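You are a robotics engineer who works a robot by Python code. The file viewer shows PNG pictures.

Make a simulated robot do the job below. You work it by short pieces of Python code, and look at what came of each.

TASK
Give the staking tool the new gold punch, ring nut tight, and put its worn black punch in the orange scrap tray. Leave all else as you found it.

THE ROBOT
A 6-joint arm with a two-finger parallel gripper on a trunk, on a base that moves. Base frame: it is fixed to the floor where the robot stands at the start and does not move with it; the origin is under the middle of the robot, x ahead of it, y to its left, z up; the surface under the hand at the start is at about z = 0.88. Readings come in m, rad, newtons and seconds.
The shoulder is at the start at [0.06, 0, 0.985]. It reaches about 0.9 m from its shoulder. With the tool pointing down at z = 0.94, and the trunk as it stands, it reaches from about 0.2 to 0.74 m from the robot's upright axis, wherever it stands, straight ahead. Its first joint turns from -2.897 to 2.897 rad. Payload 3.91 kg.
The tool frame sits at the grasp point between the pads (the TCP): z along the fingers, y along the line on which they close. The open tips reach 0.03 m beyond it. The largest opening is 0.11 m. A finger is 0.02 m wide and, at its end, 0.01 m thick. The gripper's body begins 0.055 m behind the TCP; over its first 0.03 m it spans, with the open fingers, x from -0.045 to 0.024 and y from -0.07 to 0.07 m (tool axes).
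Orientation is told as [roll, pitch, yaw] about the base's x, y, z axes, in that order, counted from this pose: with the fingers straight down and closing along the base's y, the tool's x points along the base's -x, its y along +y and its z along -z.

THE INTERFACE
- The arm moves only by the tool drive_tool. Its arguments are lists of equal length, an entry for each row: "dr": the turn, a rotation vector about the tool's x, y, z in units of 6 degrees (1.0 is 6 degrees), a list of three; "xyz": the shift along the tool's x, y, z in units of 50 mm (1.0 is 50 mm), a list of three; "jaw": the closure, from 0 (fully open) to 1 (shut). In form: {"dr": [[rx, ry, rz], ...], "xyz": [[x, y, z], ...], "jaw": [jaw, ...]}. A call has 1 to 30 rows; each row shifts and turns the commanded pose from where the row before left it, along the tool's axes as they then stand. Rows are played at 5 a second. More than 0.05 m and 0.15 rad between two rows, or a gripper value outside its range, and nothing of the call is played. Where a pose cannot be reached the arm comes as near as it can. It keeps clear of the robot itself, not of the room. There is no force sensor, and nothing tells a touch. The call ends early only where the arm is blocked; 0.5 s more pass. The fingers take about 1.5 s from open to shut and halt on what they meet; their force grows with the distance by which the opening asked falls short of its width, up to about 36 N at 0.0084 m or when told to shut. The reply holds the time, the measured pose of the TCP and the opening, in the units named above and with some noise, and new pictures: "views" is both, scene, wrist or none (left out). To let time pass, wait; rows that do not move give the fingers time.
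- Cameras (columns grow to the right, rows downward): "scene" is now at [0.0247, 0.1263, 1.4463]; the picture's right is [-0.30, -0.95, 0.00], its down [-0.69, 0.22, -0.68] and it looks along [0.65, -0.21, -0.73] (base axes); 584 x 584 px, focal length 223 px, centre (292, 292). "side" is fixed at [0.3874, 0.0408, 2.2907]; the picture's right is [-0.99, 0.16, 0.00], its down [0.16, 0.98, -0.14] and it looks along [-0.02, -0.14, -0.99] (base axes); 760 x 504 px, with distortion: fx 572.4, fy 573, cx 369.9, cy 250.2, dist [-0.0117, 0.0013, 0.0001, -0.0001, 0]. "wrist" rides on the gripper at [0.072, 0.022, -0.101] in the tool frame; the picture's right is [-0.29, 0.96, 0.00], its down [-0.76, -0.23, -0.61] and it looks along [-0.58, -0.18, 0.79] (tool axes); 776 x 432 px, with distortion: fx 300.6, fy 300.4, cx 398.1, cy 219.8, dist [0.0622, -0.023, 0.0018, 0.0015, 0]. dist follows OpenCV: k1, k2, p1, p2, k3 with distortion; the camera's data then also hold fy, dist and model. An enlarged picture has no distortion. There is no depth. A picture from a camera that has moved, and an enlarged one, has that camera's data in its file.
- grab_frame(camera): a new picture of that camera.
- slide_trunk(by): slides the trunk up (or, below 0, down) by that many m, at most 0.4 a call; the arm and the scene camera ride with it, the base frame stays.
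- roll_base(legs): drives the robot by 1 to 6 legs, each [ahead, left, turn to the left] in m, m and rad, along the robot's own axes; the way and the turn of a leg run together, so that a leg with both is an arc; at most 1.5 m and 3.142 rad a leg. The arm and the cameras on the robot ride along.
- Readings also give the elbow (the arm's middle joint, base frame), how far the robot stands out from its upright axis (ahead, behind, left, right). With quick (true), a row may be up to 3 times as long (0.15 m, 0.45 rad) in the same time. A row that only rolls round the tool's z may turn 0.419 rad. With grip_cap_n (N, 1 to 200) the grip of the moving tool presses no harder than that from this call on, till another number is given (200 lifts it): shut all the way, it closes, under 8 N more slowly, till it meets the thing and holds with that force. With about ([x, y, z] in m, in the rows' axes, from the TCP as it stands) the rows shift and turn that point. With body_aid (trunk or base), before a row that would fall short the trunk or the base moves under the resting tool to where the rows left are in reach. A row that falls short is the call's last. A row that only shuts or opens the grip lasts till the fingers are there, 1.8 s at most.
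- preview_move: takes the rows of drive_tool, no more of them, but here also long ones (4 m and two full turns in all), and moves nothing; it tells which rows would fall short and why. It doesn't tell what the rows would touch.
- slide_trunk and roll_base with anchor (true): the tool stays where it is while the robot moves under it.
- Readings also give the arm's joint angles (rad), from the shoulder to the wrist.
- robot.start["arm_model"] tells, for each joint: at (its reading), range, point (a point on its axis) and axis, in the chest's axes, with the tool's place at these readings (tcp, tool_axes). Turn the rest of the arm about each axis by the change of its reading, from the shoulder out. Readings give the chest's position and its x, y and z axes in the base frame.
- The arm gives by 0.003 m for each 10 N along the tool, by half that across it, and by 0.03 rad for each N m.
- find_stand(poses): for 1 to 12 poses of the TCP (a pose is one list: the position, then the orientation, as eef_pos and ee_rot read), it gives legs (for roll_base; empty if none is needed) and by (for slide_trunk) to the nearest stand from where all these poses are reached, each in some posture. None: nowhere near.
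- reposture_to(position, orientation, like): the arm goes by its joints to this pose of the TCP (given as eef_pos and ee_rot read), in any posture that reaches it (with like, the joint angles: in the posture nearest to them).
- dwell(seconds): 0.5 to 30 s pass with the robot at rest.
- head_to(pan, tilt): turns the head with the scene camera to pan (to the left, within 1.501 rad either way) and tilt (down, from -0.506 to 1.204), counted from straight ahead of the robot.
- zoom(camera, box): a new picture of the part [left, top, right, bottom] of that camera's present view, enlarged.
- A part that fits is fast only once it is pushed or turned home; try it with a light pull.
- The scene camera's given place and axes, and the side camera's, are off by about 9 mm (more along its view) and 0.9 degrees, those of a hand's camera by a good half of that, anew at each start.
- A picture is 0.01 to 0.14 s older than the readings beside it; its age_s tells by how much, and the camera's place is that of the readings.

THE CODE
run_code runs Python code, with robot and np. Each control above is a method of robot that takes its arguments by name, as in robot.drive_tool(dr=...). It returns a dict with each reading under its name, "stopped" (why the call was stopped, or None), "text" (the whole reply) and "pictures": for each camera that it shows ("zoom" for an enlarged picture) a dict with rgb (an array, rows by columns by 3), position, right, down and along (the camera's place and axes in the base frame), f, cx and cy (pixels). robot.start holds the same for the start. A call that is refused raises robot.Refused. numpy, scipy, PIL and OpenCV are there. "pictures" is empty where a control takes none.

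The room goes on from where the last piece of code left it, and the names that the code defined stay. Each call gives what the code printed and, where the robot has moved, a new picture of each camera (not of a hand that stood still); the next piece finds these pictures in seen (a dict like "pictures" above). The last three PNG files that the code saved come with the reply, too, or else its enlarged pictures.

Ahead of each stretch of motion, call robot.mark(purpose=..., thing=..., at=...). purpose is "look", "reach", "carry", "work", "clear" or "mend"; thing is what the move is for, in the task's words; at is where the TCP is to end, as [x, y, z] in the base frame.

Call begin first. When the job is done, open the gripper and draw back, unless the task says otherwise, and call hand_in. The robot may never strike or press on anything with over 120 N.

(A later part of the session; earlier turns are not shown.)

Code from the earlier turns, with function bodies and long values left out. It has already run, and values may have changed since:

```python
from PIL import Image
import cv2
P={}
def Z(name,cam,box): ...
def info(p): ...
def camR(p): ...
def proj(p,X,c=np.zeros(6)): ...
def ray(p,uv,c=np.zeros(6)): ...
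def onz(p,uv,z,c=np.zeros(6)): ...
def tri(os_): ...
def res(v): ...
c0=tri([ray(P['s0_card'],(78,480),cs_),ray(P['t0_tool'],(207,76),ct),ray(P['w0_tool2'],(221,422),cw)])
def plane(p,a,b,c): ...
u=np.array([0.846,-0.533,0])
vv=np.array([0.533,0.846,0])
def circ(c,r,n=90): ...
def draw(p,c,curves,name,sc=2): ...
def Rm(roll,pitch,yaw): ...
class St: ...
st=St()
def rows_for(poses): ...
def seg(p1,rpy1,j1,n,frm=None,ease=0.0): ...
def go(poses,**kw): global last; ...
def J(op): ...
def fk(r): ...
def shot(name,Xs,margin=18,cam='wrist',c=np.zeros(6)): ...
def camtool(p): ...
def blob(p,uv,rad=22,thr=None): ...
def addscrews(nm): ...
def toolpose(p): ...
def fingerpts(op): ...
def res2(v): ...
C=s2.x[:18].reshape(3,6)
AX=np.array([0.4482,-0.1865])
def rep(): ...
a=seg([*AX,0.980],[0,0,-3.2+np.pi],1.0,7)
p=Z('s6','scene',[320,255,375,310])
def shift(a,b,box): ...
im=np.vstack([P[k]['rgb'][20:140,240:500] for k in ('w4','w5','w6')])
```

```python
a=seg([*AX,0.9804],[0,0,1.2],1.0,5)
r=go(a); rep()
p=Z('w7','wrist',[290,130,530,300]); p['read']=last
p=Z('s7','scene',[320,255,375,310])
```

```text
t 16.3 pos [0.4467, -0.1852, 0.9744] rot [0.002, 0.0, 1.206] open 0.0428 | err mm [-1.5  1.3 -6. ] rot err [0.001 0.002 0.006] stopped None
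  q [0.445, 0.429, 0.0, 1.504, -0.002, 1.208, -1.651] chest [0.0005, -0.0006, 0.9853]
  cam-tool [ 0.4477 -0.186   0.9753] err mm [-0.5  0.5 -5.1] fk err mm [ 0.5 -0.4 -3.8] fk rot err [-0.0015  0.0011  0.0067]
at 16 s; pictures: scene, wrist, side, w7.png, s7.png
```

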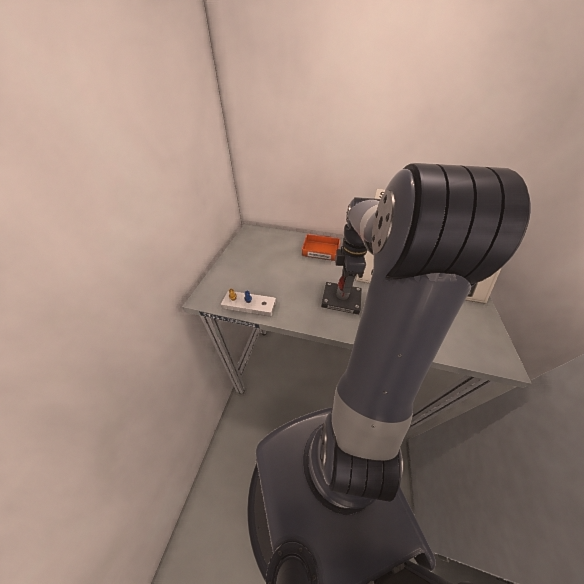

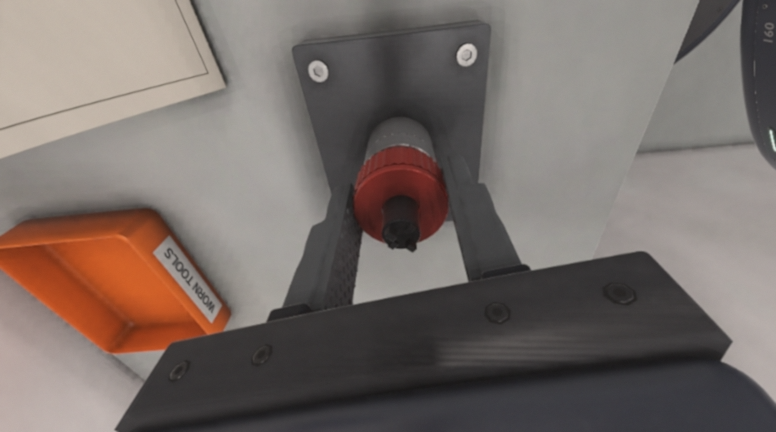

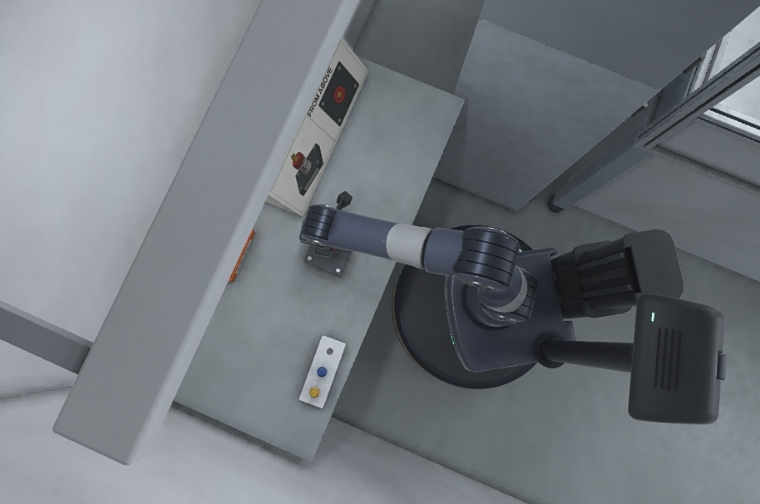

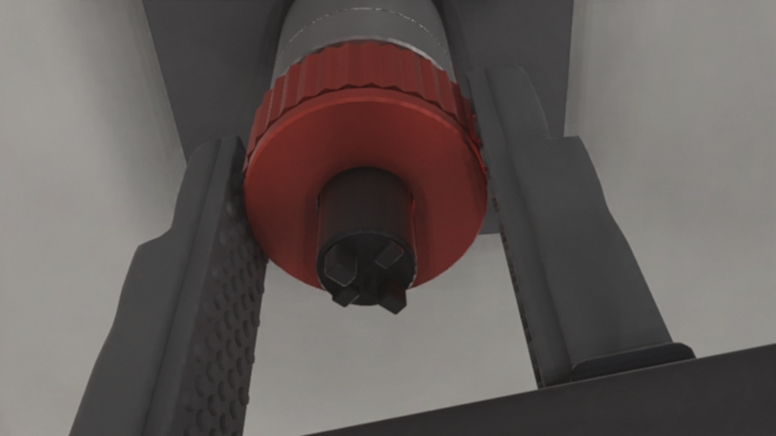

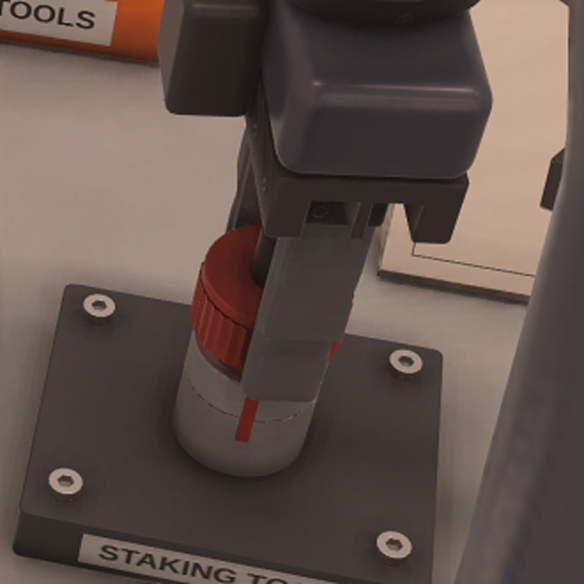

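```python
a=seg([*AX,0.9807],[0,0,2.38],1.0,5)
r=go(a); rep(); print(r['text'])
p=Z('w8','wrist',[290,130,530,300]); p['read']=last
p=Z('s8','scene',[320,255,375,310])
```

```text
t 17.7 pos [0.4461, -0.1844, 0.9762] rot [0.0, 0.0, 2.379] open 0.0428 | err mm [-2.1  2.1 -4.5] rot err [ 0.     0.    -0.001] stopped None
  q [0.447, 0.428, 0.0, 1.504, 0.0, 1.208, -2.826] chest [0.0008, -0.0007, 0.9853]
  cam-tool [ 0.4485 -0.1859  0.9758] err mm [ 0.3  0.6 -4.9] fk err mm [ 0.6 -0.9 -3.7] fk rot err [-0.0002 -0.0004 -0.001 ]
time_s: 17.7
eef_pos: [0.4461, -0.1844, 0.9762]
ee_rot: [0.0, 0.0, 2.379]
opening: 0.0428
joint angles: [0.447, 0.428, 0.0, 1.504, 0.0, 1.208, -2.826]
elbow: [0.1698, -0.0506, 1.3296]
joints allow a turn about the tool's z of: [5.76, -0.175]
trunk travel left (down, up): [-0.425, 0.165]
robot x, y, heading: [-0.0041, -0.0012, -0.006]
stands out: [0.504, 0.296, 0.296, 0.296]
chest position: [0.0008, -0.0007, 0.9853]
chest axes: [[1.0, 0.0, -0.0011], [0.0, 1.0, 0.0002], [0.0011, -0.0002, 1.0]]
head pan, tilt: [-0.307, 0.817]
at 18 s; pictures: scene, wrist, side, w8.png, s8.png
```

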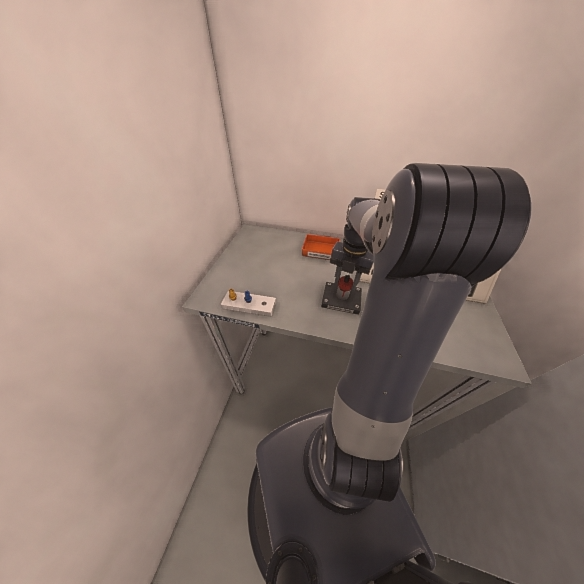

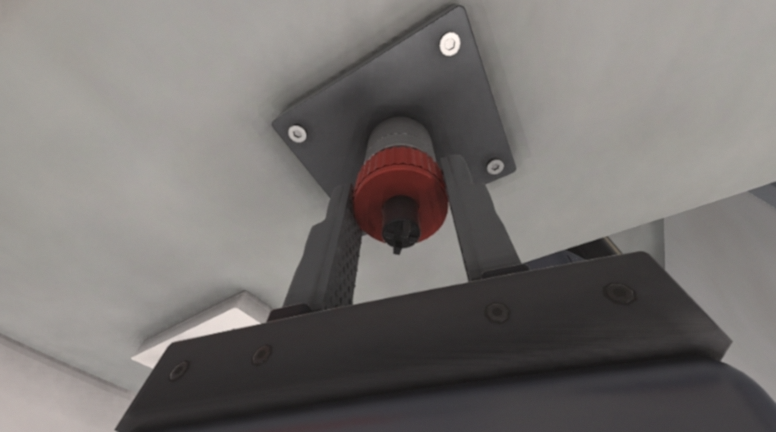

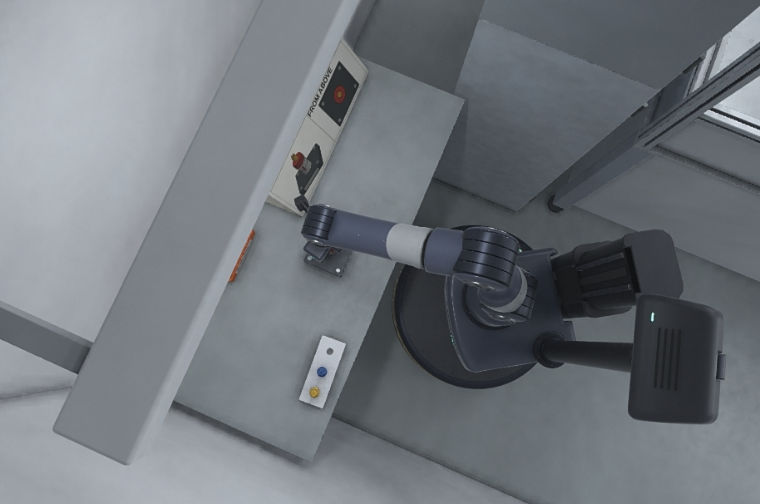

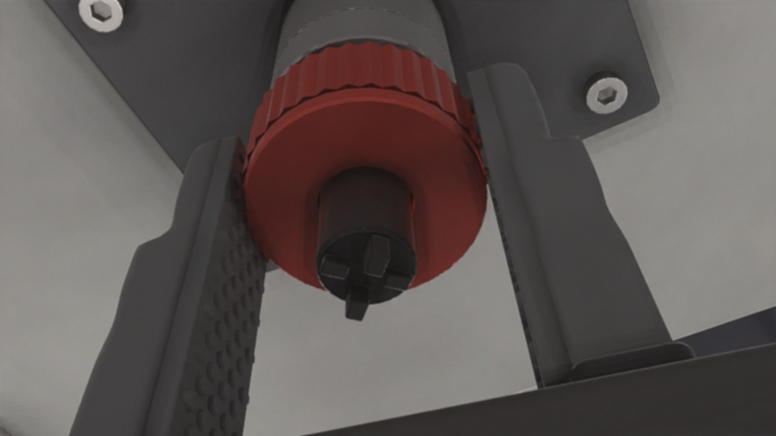

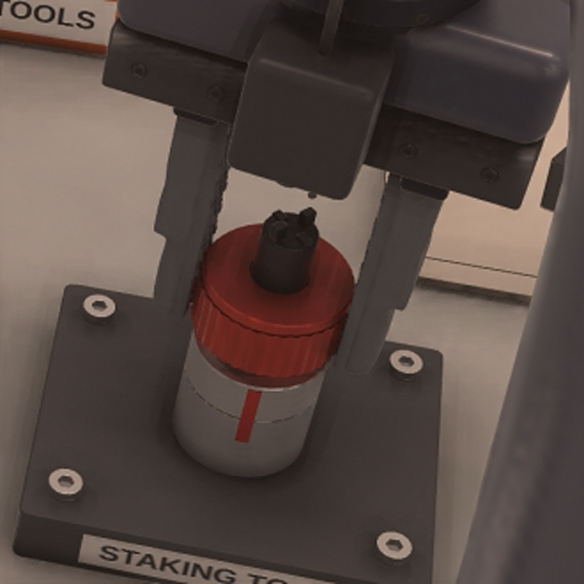

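```python
print('nut edge',shift(P['s4'],P['s8'],(235,305,335,350)))
robot.mark(purpose='work',thing='ring nut',at=[0.4482,-0.1865,0.978])
a=[(np.array([*AX,0.978]),st.rpy.copy(),J(0.050)),(np.array([*AX,0.978]),st.rpy.copy(),J(0.057))]
a+=seg([*AX,0.978],[0,0,-3.25],J(0.057),15,frm=a[-1])
a+=[(a[-1][0],a[-1][1],1.0)]
r=go(a); rep()
p=Z('w9','wrist',[290,130,530,300]); p['read']=last
p=Z('s9','scene',[320,255,375,310])
```

```text
nut edge [-4.29 -3.88  0.57]
t 22.7 pos [0.4473, -0.1841, 0.9801] rot [-0.001, 0.0, 3.032] open 0.0427 | err mm [-0.9  2.4  2.1] rot err [ 0.001 -0.    -0.001] stopped None
  q [0.447, 0.426, 0.0, 1.499, 0.002, 1.216, 2.805] chest [0.0003, -0.0005, 0.9854]
  cam-tool [ 0.4482 -0.1858  0.9783] err mm [-0.   0.7  0.3] fk err mm [ 0.4 -0.4  1.7] fk rot err [ 0.0017 -0.0008 -0.0027]
at 23 s; pictures: scene, wrist, side, w9.png, s9.png
```

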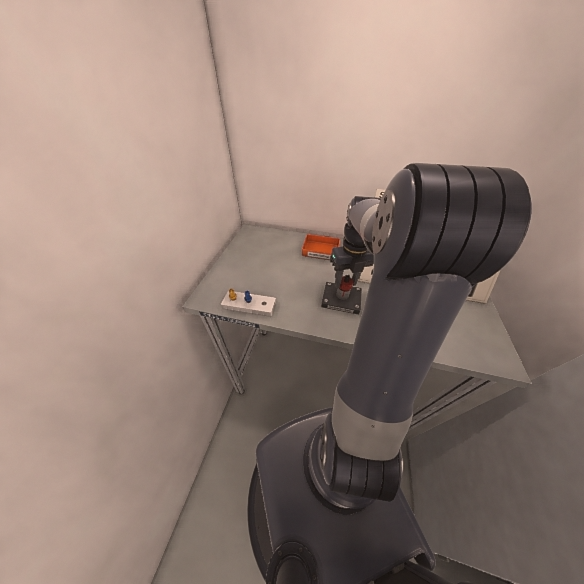

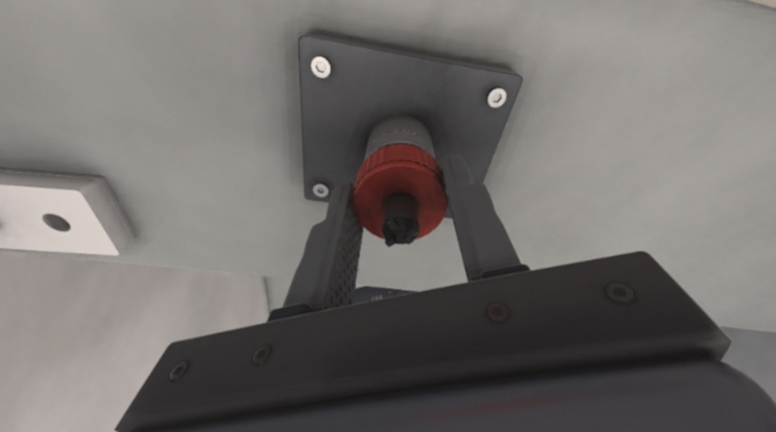

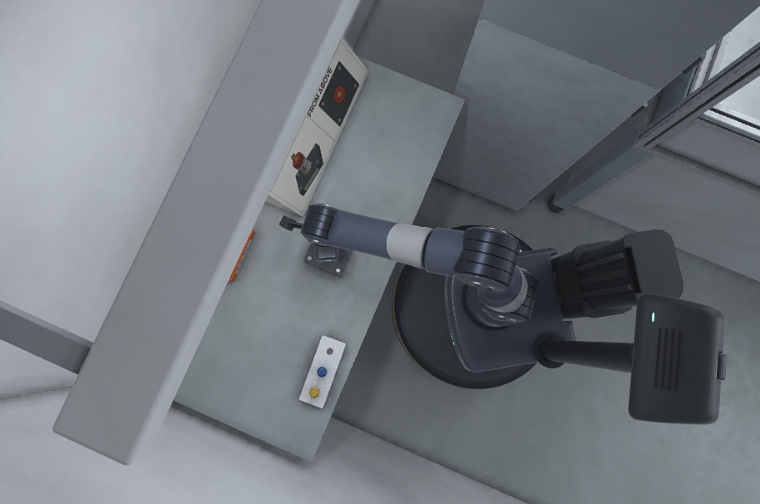

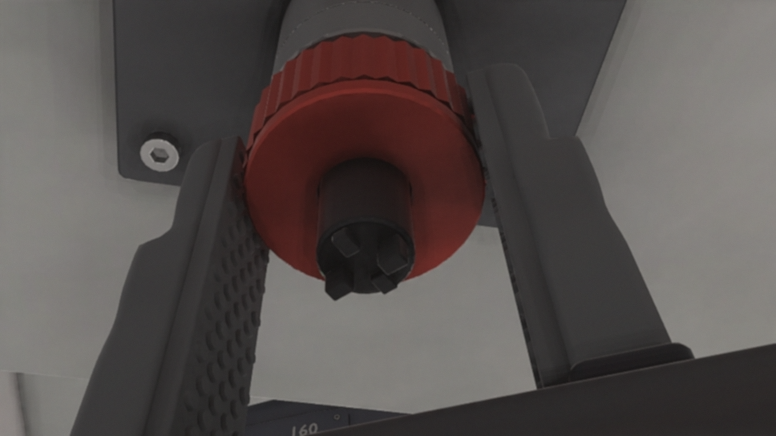

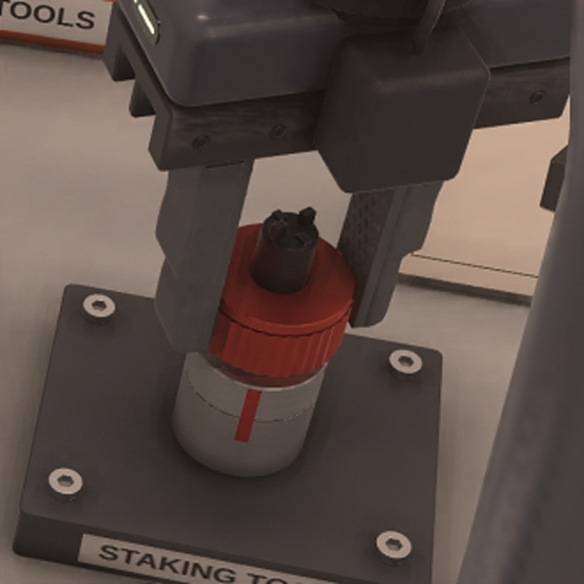

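```python
y0=-3.25
for i in range(1,5):
    y=y0+i*1.4075
    a=seg([*AX,0.984+0.00024*(y-y0)],[0,0,y],1.0,10 if i==1 else 5) if i==1 else seg(st.p,[0,0,y],1.0,5)
    r=go(a)
    g=robot.grab_frame(camera='wrist')['pictures']['wrist']; tp,_=toolpose(g); print('  z cam',tp[2],'fk',fk(r)[0][2],'cmd',st.p[2])
    if tp[2]>0.9818: break
p=Z('w10','wrist',[290,130,530,300]); p['read']=last
p=Z('s10','scene',[320,255,375,310])
```

```text
t 25.1 pos [0.4475, -0.1841, 0.9805] rot [-0.003, -0.003, -1.842] open 0.0427 | err mm [-0.7  2.4 -3.8] rot err [-0.002  0.004  0.   ] stopped None
  q [0.443, 0.426, 0.0, 1.496, -0.003, 1.222, 1.398] chest [0.0006, -0.0007, 0.9852]
  z cam 0.9790208942957296 fk 0.9799980143282174 cmd 0.9843378
t 26.4 pos [0.4474, -0.1847, 0.9783] rot [-0.001, 0.001, -0.432] open 0.0427 | err mm [-0.8  1.8 -6. ] rot err [-0.     0.001  0.003] stopped None
  q [0.445, 0.426, 0.0, 1.496, 0.0, 1.22, -0.014] chest [0.0004, -0.0006, 0.9854]
  z cam 0.9792368751777377 fk 0.9803486502685792 cmd 0.9843378
t 27.9 pos [0.4475, -0.1845, 0.9788] rot [0.003, 0.007, 0.977] open 0.0423 | err mm [-0.7  2.  -5.5] rot err [-0.004  0.006  0.004] stopped None
  q [0.443, 0.426, 0.0, 1.494, -0.005, 1.225, -1.421] chest [0.0005, -0.0007, 0.9853]
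  z cam 0.9799565314395465 fk 0.9807995670362029 cmd 0.9843378
t 29.2 pos [0.4477, -0.1846, 0.9803] rot [0.004, -0.003, 2.379] open 0.0423 | err mm [-0.5  1.9 -4. ] rot err [-0.001  0.005 -0.001] stopped None
  q [0.445, 0.426, 0.0, 1.492, -0.003, 1.227, -2.822] chest [0.0005, -0.0007, 0.9852]
  z cam 0.9791732772008751 fk 0.9813088098795696 cmd 0.9843378
at 29 s; pictures: scene, wrist, side, w10.png, s10.png
```

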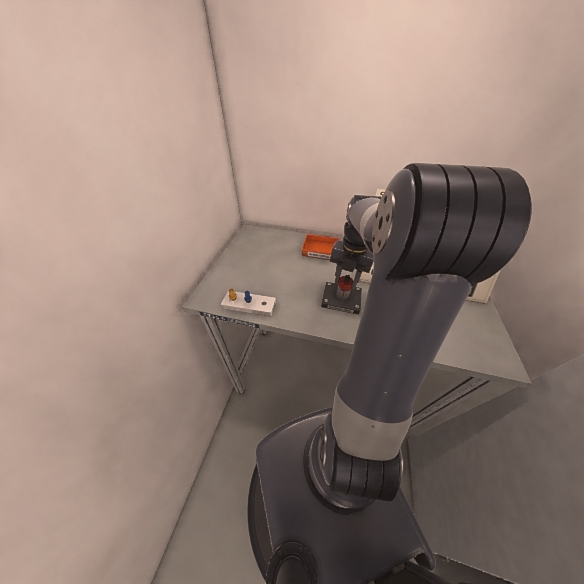

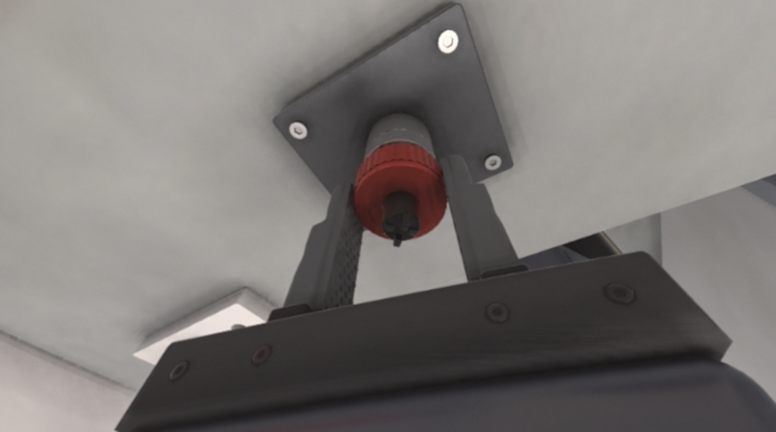

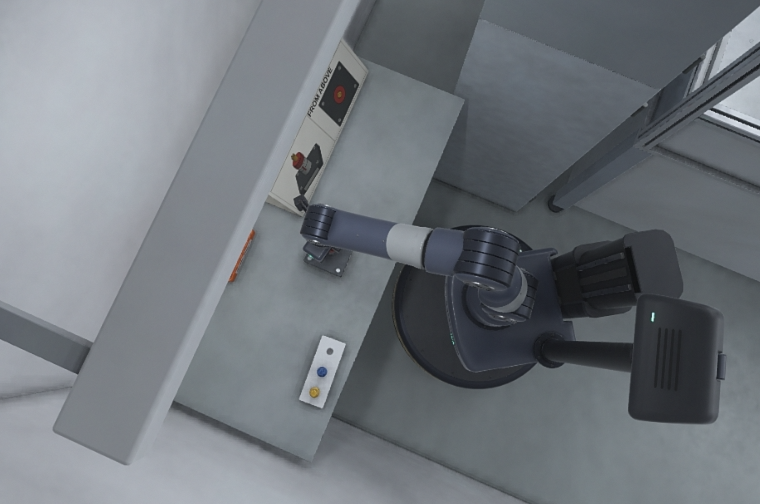

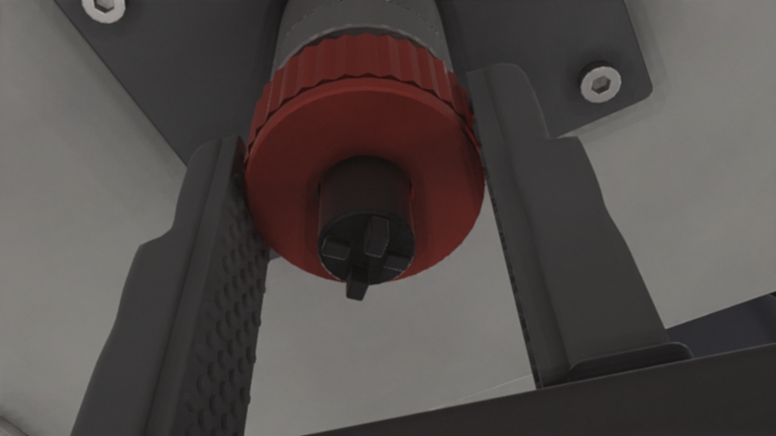

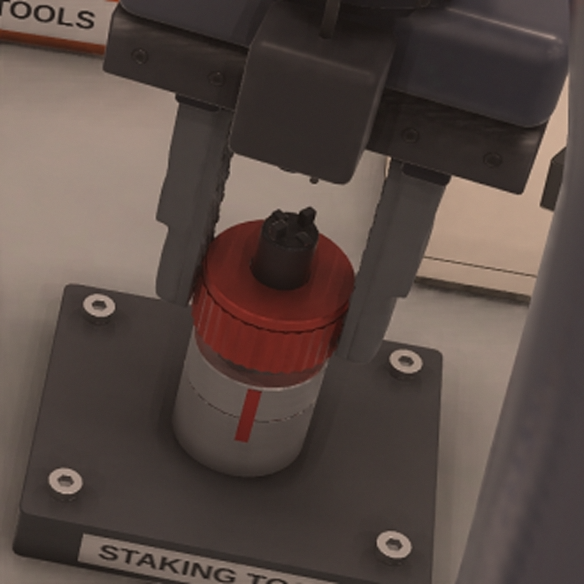

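```python
r=go(seg(st.p+[0,0,0.003],st.rpy,1.0,1)); rep(); print(fk(r)[0])
p=Z('s11','scene',[320,255,375,310])
print('nut edge',shift(P['s10'],P['s11'],(225,300,320,345)),shift(P['s8'],P['s10'],(225,305,320,345)))
```

```text
t 29.8 pos [0.4476, -0.1845, 0.9807] rot [0.001, 0.002, 2.386] open 0.0423 | err mm [-0.6  2.  -6.6] rot err [-0.002 -0.001  0.006] stopped None
  q [0.445, 0.421, 0.0, 1.497, -0.002, 1.222, -2.829] chest [0.0009, -0.0008, 0.9852]
  cam-tool [ 0.4478 -0.186   0.9812] err mm [-0.4  0.5 -6.1] fk err mm [ 0.5 -0.4 -5.4] fk rot err [-0.0018  0.0005  0.0047]
[ 0.4463 -0.1853  0.9817]
nut edge [0.86 0.66 0.97] [ 0.81 -3.81  0.96]
at 30 s; pictures: scene, wrist, side, s11.png
```

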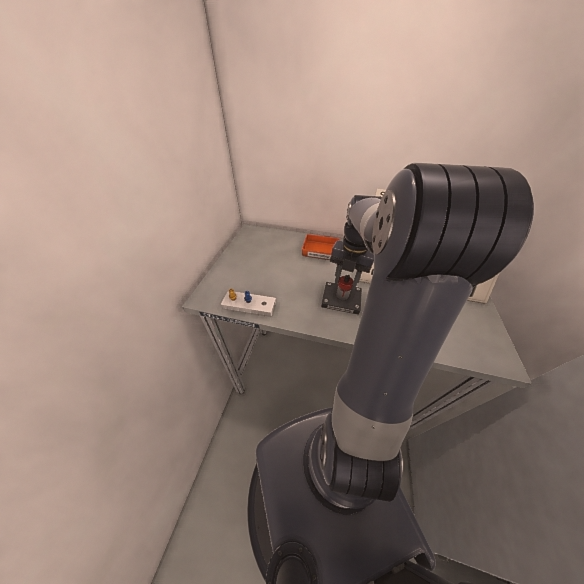

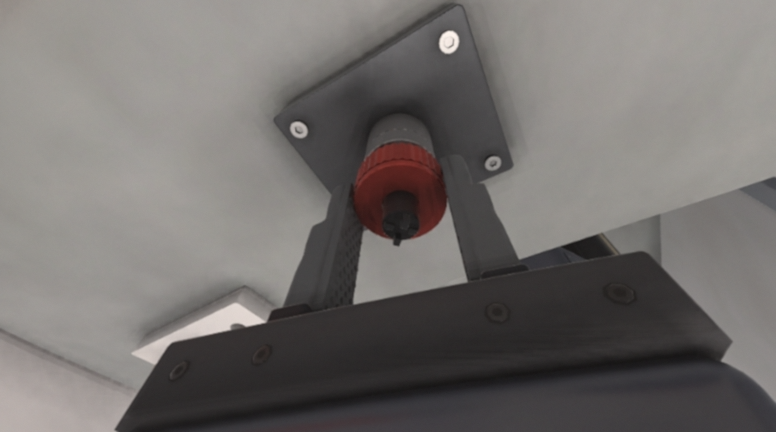

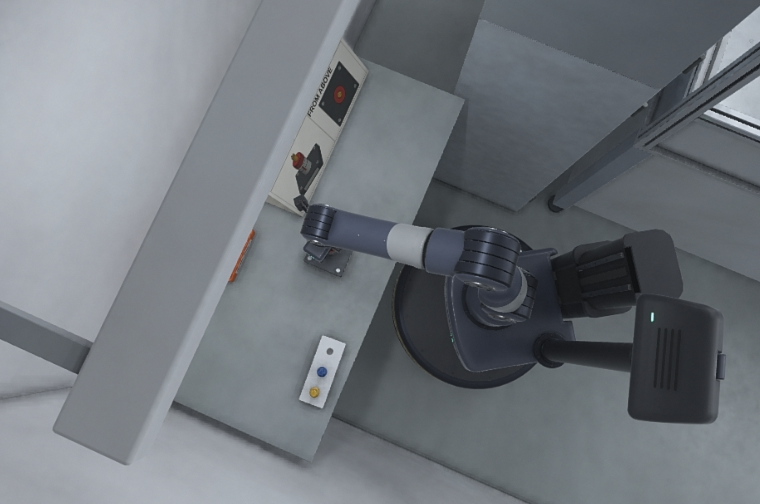

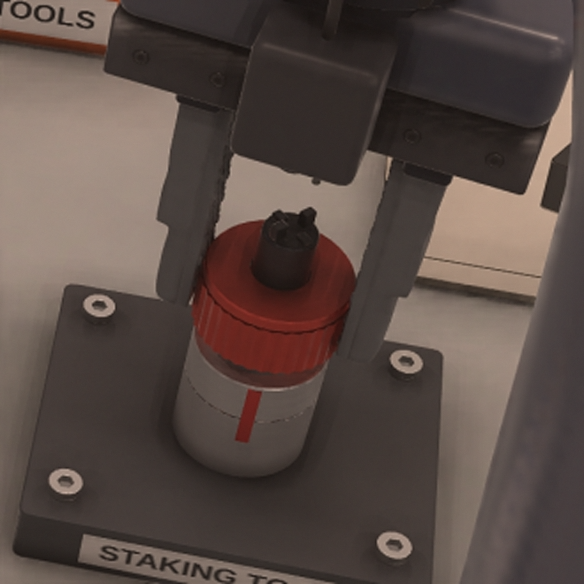

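```python
zz=0.978
a=[(np.array([*AX,0.981]),st.rpy.copy(),J(0.046)),(np.array([*AX,zz]),st.rpy.copy(),J(0.052)),(np.array([*AX,zz]),st.rpy.copy(),J(0.057))]
a+=seg([*AX,zz],[0,0,-2.6],J(0.057),13,frm=a[-1])
a+=[(a[-1][0],a[-1][1],1.0)]
r=go(a); rep(); z0=fk(r)[0][2]; print(z0)
p=Z('s12','scene',[320,255,375,310])
y0=-2.6
for i in range(1,5):
    y=y0+i*1.245
    a=seg([*AX,0.986],[0,0,y],1.0,9) if i==1 else seg(st.p,[0,0,y],1.0,4)
    r=go(a)
    g=robot.grab_frame(camera='wrist')['pictures']['wrist']; tp,_=toolpose(g); print('  z cam',tp[2],'fk',fk(r)[0][2],'cmd',st.p[2])
    if fk(r)[0][2]>0.9835: break
p=Z('w13','wrist',[290,130,530,300]); p['read']=last
p=Z('s13','scene',[320,255,375,310])
```

```text
t 34.5 pos [0.4481, -0.1839, 0.9773] rot [-0.005, 0.0, -2.602] open 0.0425 | err mm [-0.1  2.6 -0.7] rot err [ 0.004  0.003 -0.002] stopped None
  q [0.447, 0.431, 0.0, 1.496, 0.003, 1.218, 2.154] chest [0.0002, -0.0002, 0.9853]
  cam-tool [ 0.4477 -0.1858  0.9768] err mm [-0.5  0.7 -1.2] fk err mm [ 0.9 -0.1  0.4] fk rot err [ 0.004   0.0024 -0.0019]
0.9782256259209835
t 36.9 pos [0.446, -0.1841, 0.978] rot [0.0, 0.002, -1.356] open 0.0425 | err mm [-2.2  2.4 -8. ] rot err [ 0.002  0.    -0.001] stopped None
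  q [0.447, 0.424, 0.0, 1.499, 0.003, 1.218, 0.906] chest [0.001, -0.0005, 0.9853]
  z cam 0.9776345536605135 fk 0.9799232451241914 cmd 0.986
t 38.0 pos [0.4471, -0.1848, 0.9805] rot [0.001, 0.006, -0.108] open 0.0423 | err mm [-1.1  1.7 -5.5] rot err [0.002 0.006 0.002] stopped None
  q [0.447, 0.426, 0.0, 1.494, 0.0, 1.227, -0.339] chest [0.0007, -0.0007, 0.9853]
  z cam 0.981482669937268 fk 0.9806662166624683 cmd 0.986
t 39.2 pos [0.4465, -0.1849, 0.9818] rot [0.003, 0.003, 1.139] open 0.0418 | err mm [-1.7  1.6 -4.2] rot err [-0.001  0.004  0.004] stopped None
  q [0.445, 0.424, 0.0, 1.492, -0.003, 1.227, -1.581] chest [0.0005, -0.0006, 0.9853]
  z cam 0.9819647467148499 fk 0.9822836993477552 cmd 0.986
t 40.4 pos [0.4466, -0.1848, 0.9821] rot [0.001, 0.003, 2.382] open 0.0418 | err mm [-1.6  1.7 -3.9] rot err [-0.003 -0.001  0.002] stopped None
  q [0.445, 0.421, 0.0, 1.496, -0.003, 1.223, -2.824] chest [0.0008, -0.0007, 0.9853]
  z cam 0.9810682146709543 fk 0.9821918198848923 cmd 0.986
at 40 s; pictures: scene, wrist, side, s12.png, w13.png, s13.png
```

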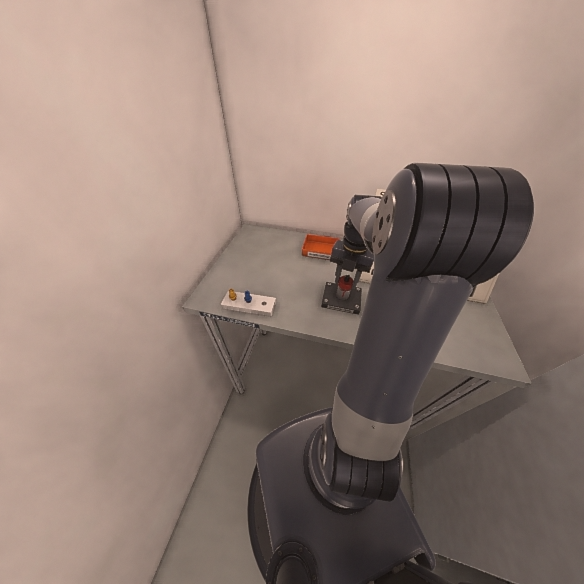

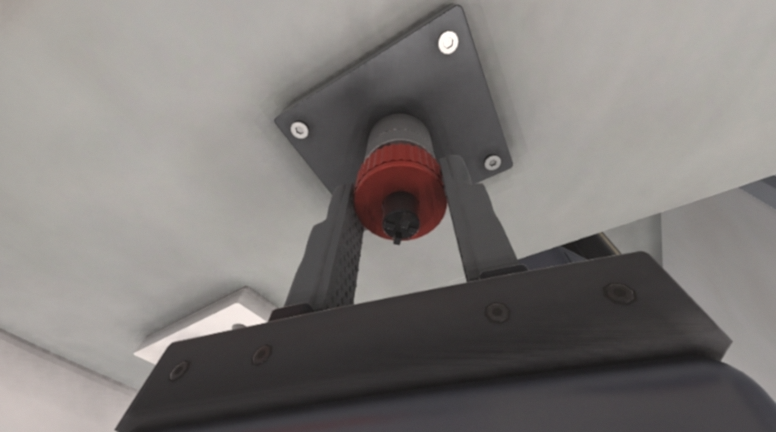

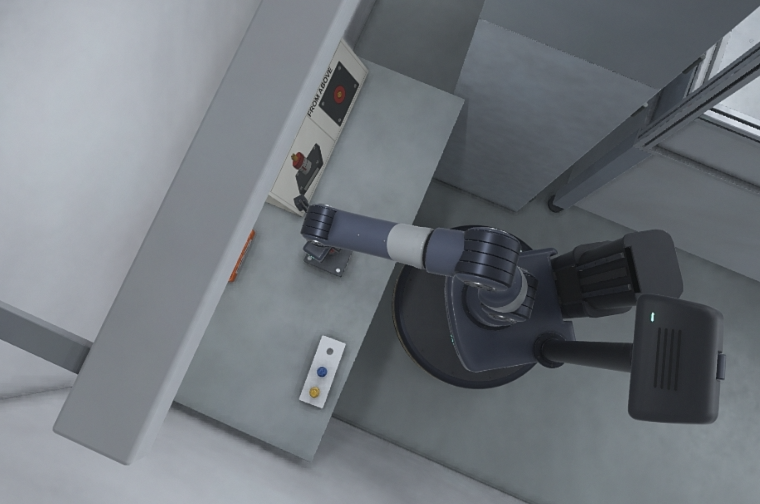

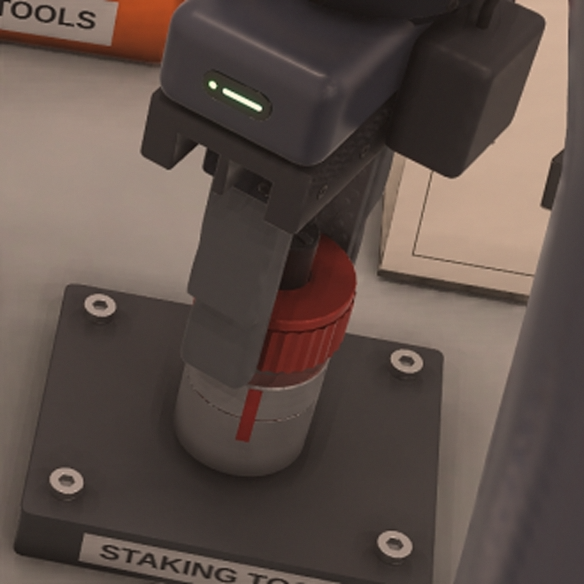

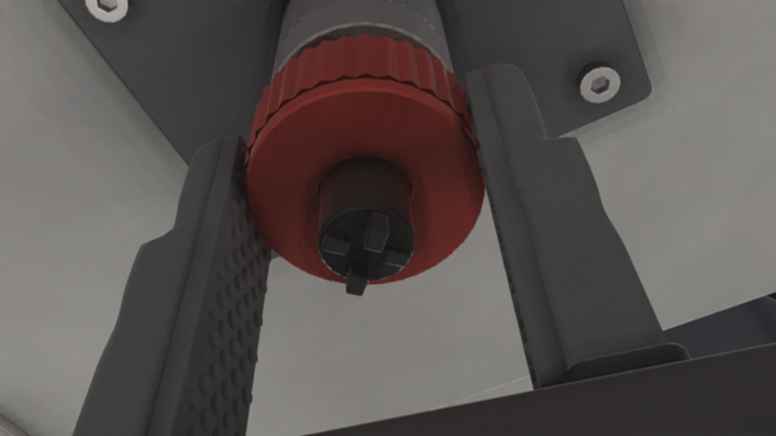

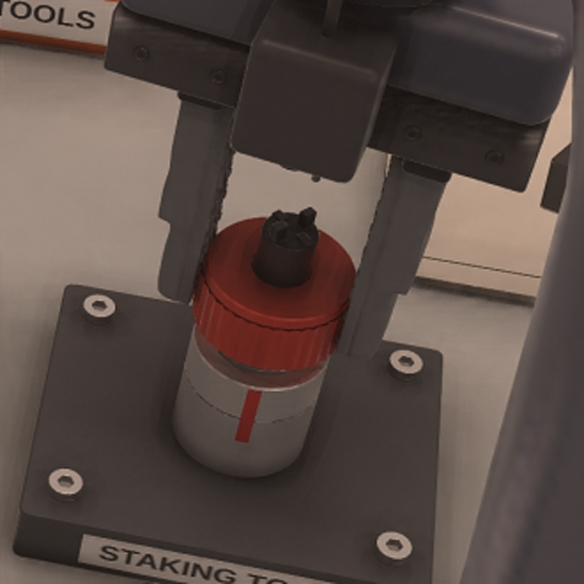

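```python
print('nut edge',shift(P['s10'],P['s13'],(225,300,320,345)),shift(P['s8'],P['s13'],(225,305,320,345)))
print('screw',shift(P['s10'],P['s13'],(45,460,90,505)))
im=np.hstack([P[k]['rgb'][195:455,170:370] for k in ('s4','s8','s10','s13')])
im=np.clip(im.astype(float)*1.8,0,255).astype(np.uint8)
Image.fromarray(cv2.resize(im,None,fx=2,fy=2,interpolation=cv2.INTER_CUBIC)).save('o1.png')
p=Z('w13z','wrist',[350,110,450,180])
p=Z('s13z','scene',[330,272,360,302])
```

```text
nut edge [ 0.66 -2.58  0.95] [ 2.55 -6.24  0.96]
screw [0.18 0.47 0.99]
at 40 s; pictures: o1.png, w13z.png, s13z.png
```

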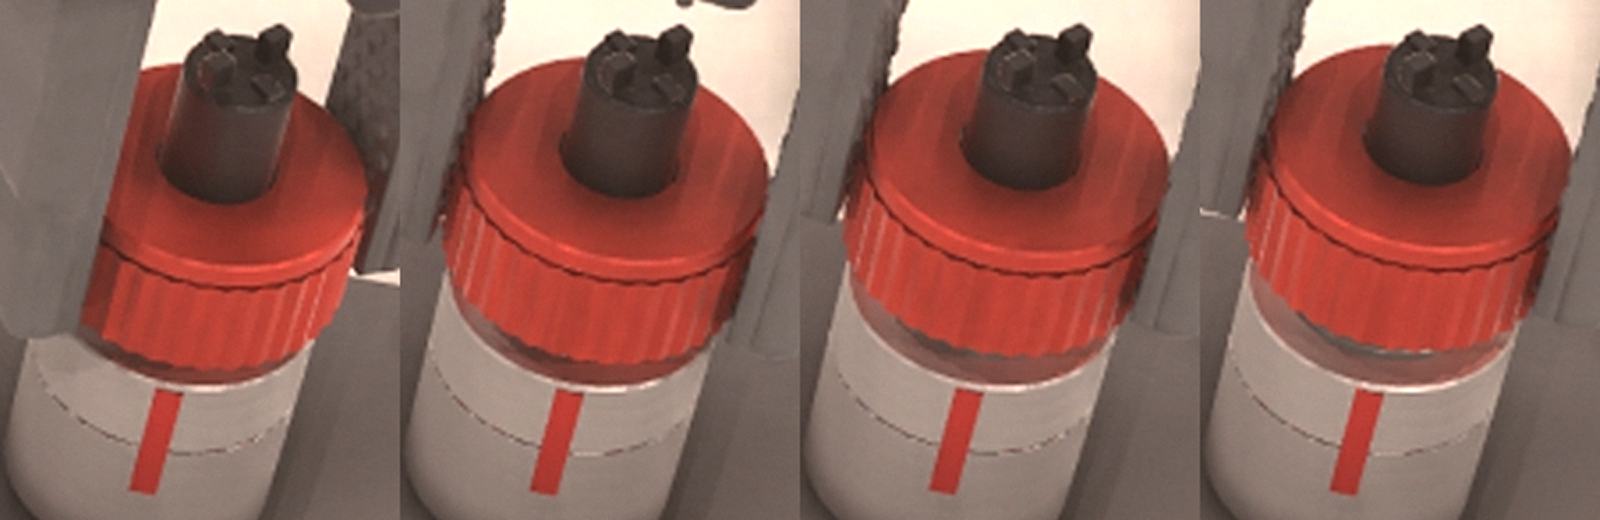

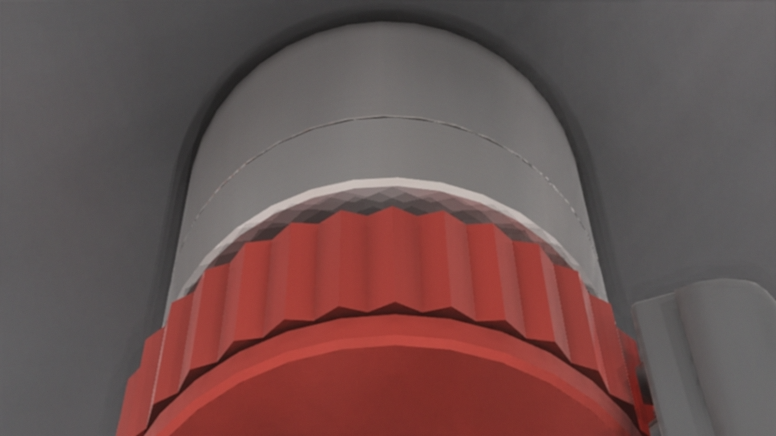

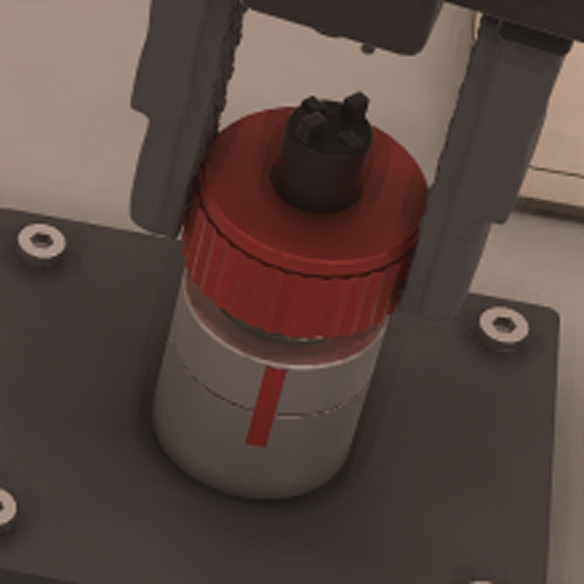

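```python
zz=0.9795
a=[(np.array([*AX,0.982]),st.rpy.copy(),J(0.046)),(np.array([*AX,zz]),st.rpy.copy(),J(0.052)),(np.array([*AX,zz]),st.rpy.copy(),J(0.057))]
a+=seg([*AX,zz],[0,0,-3.25],J(0.057),14,frm=a[-1])
a+=[(a[-1][0],a[-1][1],1.0)]
r=go(a); rep(); z0=fk(r)[0][2]; print(z0)
y0=-3.25
for i in range(1,5):
    y=y0+i*1.4075
    a=seg([*AX,0.9865],[0,0,y],1.0,10) if i==1 else seg(st.p,[0,0,y],1.0,4)
    r=go(a)
    g=robot.grab_frame(camera='wrist')['pictures']['wrist']; tp,_=toolpose(g); print('  z cam',tp[2],'fk',fk(r)[0][2],'cmd',st.p[2])
    p=Z('s14_%d'%i,'scene',[320,255,375,310])
    if fk(r)[0][2]>0.9845: break
p=Z('w14','wrist',[290,130,530,300]); p['read']=last
p=Z('s14','scene',[320,255,375,310])
```

```text
t 45.4 pos [0.4464, -0.1843, 0.9794] rot [0.0, -0.001, 3.031] open 0.0426 | err mm [-1.8  2.2 -0.1] rot err [ 0.     0.001 -0.002] stopped None
  q [0.445, 0.428, 0.0, 1.494, 0.0, 1.222, 2.806] chest [0.0008, 0.0008, 0.9847]
  cam-tool [ 0.4484 -0.1872  0.9799] err mm [ 0.2 -0.7  0.4] fk err mm [1.5 1.1 0.3] fk rot err [ 0.0012  0.0024 -0.001 ]
0.9796175924815925
t 47.8 pos [0.4464, -0.1841, 0.9799] rot [-0.006, 0.0, -1.842] open 0.0426 | err mm [-1.8  2.4 -6.6] rot err [0.002 0.006 0.   ] stopped None
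  q [0.443, 0.426, 0.0, 1.494, -0.003, 1.225, 1.398] chest [0.0019, -0.001, 0.985]
  z cam 0.9799848691728378 fk 0.980346088300292 cmd 0.9865
t 49.0 pos [0.4479, -0.1846, 0.9806] rot [-0.002, 0.005, -0.436] open 0.0426 | err mm [-0.3  1.9 -5.9] rot err [ 0.     0.005 -0.001] stopped None
  q [0.443, 0.426, 0.0, 1.494, -0.003, 1.227, -0.007] chest [0.0018, -0.001, 0.9851]
  z cam 0.979958753806382 fk 0.9805115313330988 cmd 0.9865
t 50.2 pos [0.447, -0.1846, 0.9809] rot [0.005, 0.001, 0.977] open 0.0426 | err mm [-1.2  1.9 -5.6] rot err [0.002 0.005 0.004] stopped None
  q [0.445, 0.426, 0.0, 1.491, 0.0, 1.23, -1.421] chest [0.0018, -0.001, 0.9851]
  z cam 0.9807965886419955 fk 0.9814715118485922 cmd 0.9865
t 51.5 pos [0.4476, -0.1844, 0.9815] rot [0.004, -0.002, 2.38] open 0.0422 | err mm [-0.6  2.1 -5. ] rot err [-0.002  0.004  0.   ] stopped None
  q [0.447, 0.424, 0.0, 1.491, -0.002, 1.23, -2.824] chest [0.0018, -0.0007, 0.9851]
  z cam 0.9819220158848421 fk 0.9823643902271949 cmd 0.9865
at 51 s; pictures: scene, wrist, side, s14_4.png, w14.png, s14.png
```

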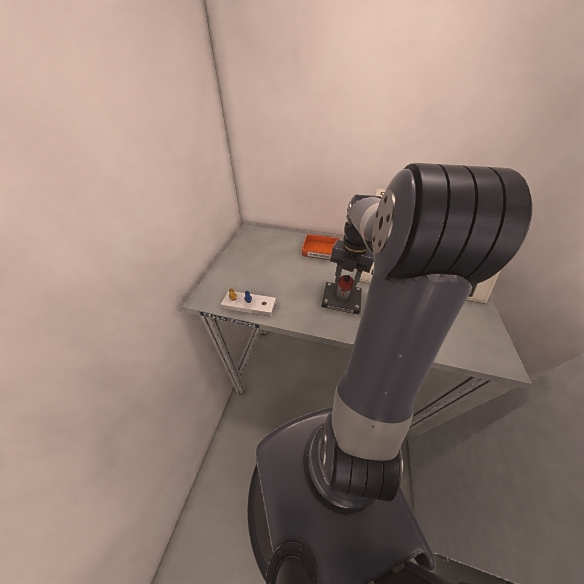

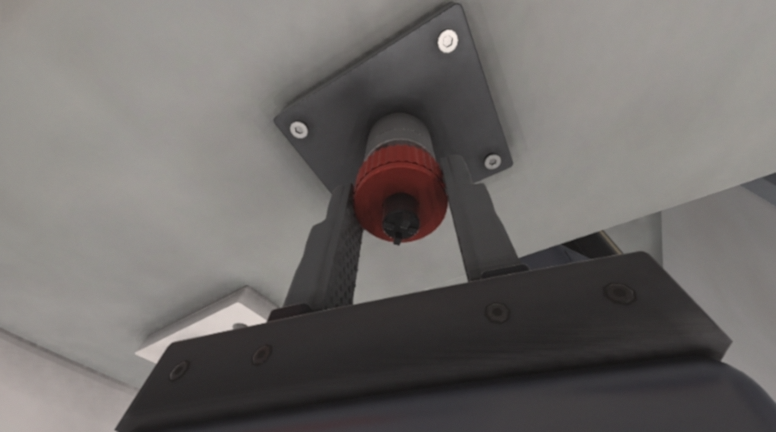

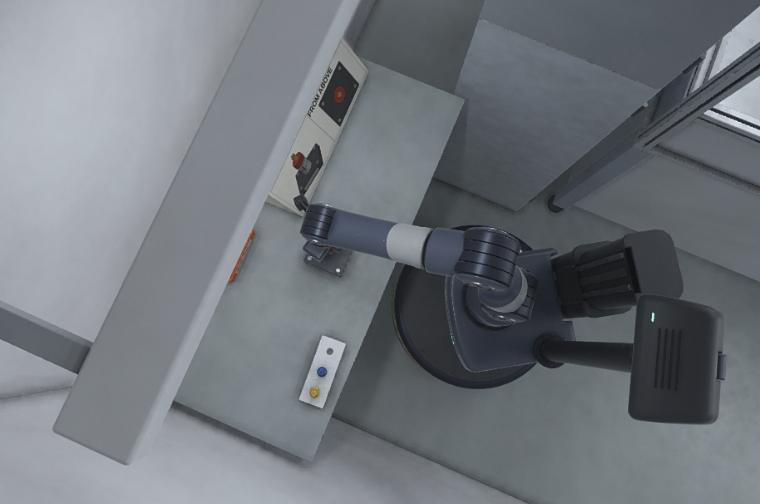

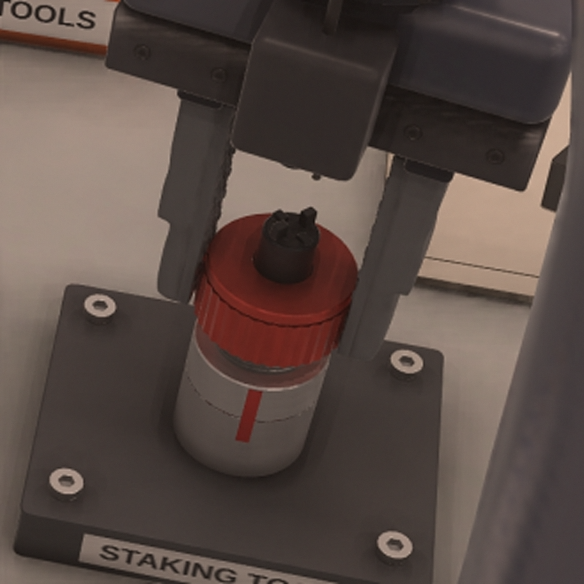

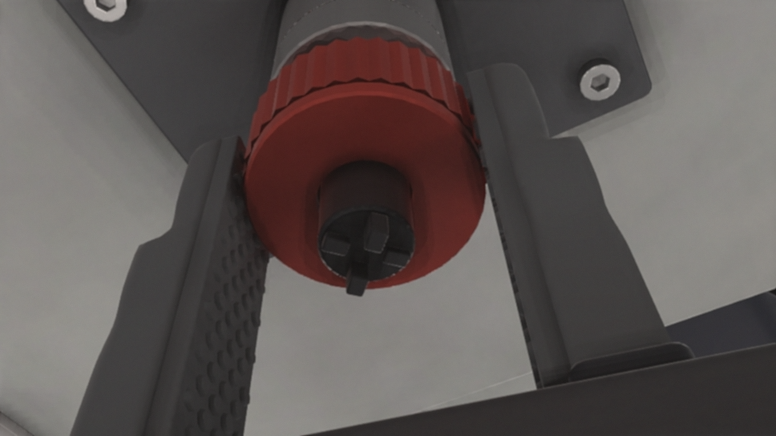

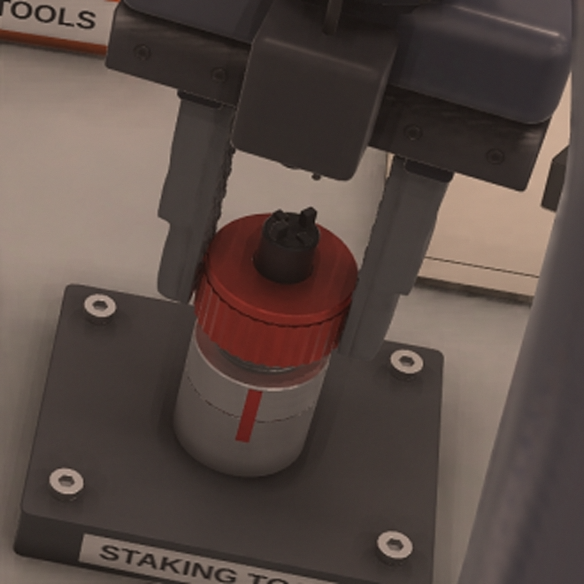

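```python
print('nut edge',shift(P['s13'],P['s14'],(225,298,320,343)))
print('screw',shift(P['s13'],P['s14'],(45,460,90,505)))
p=Z('s14z','scene',[330,272,360,302])
im=np.clip(p['rgb'].astype(float)*1.8,0,255).astype(np.uint8)
Image.fromarray(cv2.resize(im,None,fx=1.6,fy=1.6,interpolation=cv2.INTER_CUBIC)).save('o1.png')
# rectify the card's panel 2 to measure the holder's parts
p=P['w0_card_b']; nrm=np.cross(vv,np.array([*(u[:2]*0.44),0.898])); nrm/=np.linalg.norm(nrm)
up=np.array([*(u[:2]*0.44),0.898])
def oncard(p,uv):
    o,d=ray(p,uv,C[0]); q=o+d*((c0-o)@nrm)/(d@nrm); return np.array([-(q-c0)@vv,(q-c0)@up])
src=np.float32([[0,0],[776,0],[776,436],[0,436]]); dst=np.array([oncard(p,q) for q in src]); print(dst)
ctr=oncard(p,(350,220)); D=np.float32((dst-ctr)*[7000,-7000]+[400,450])
Image.fromarray(cv2.warpPerspective(p['rgb'],cv2.getPerspectiveTransform(src,D),(800,900),flags=cv2.INTER_CUBIC)).save('o2.png')
```

```text
nut edge [ 1.92 -3.66  0.95]
screw [ 0.77 -0.37  0.99]
[[0.2804 0.1699]
 [0.1496 0.1482]
 [0.1147 0.2284]
 [0.2374 0.2412]]
at 51 s; pictures: s14z.png, o1.png, o2.png
```

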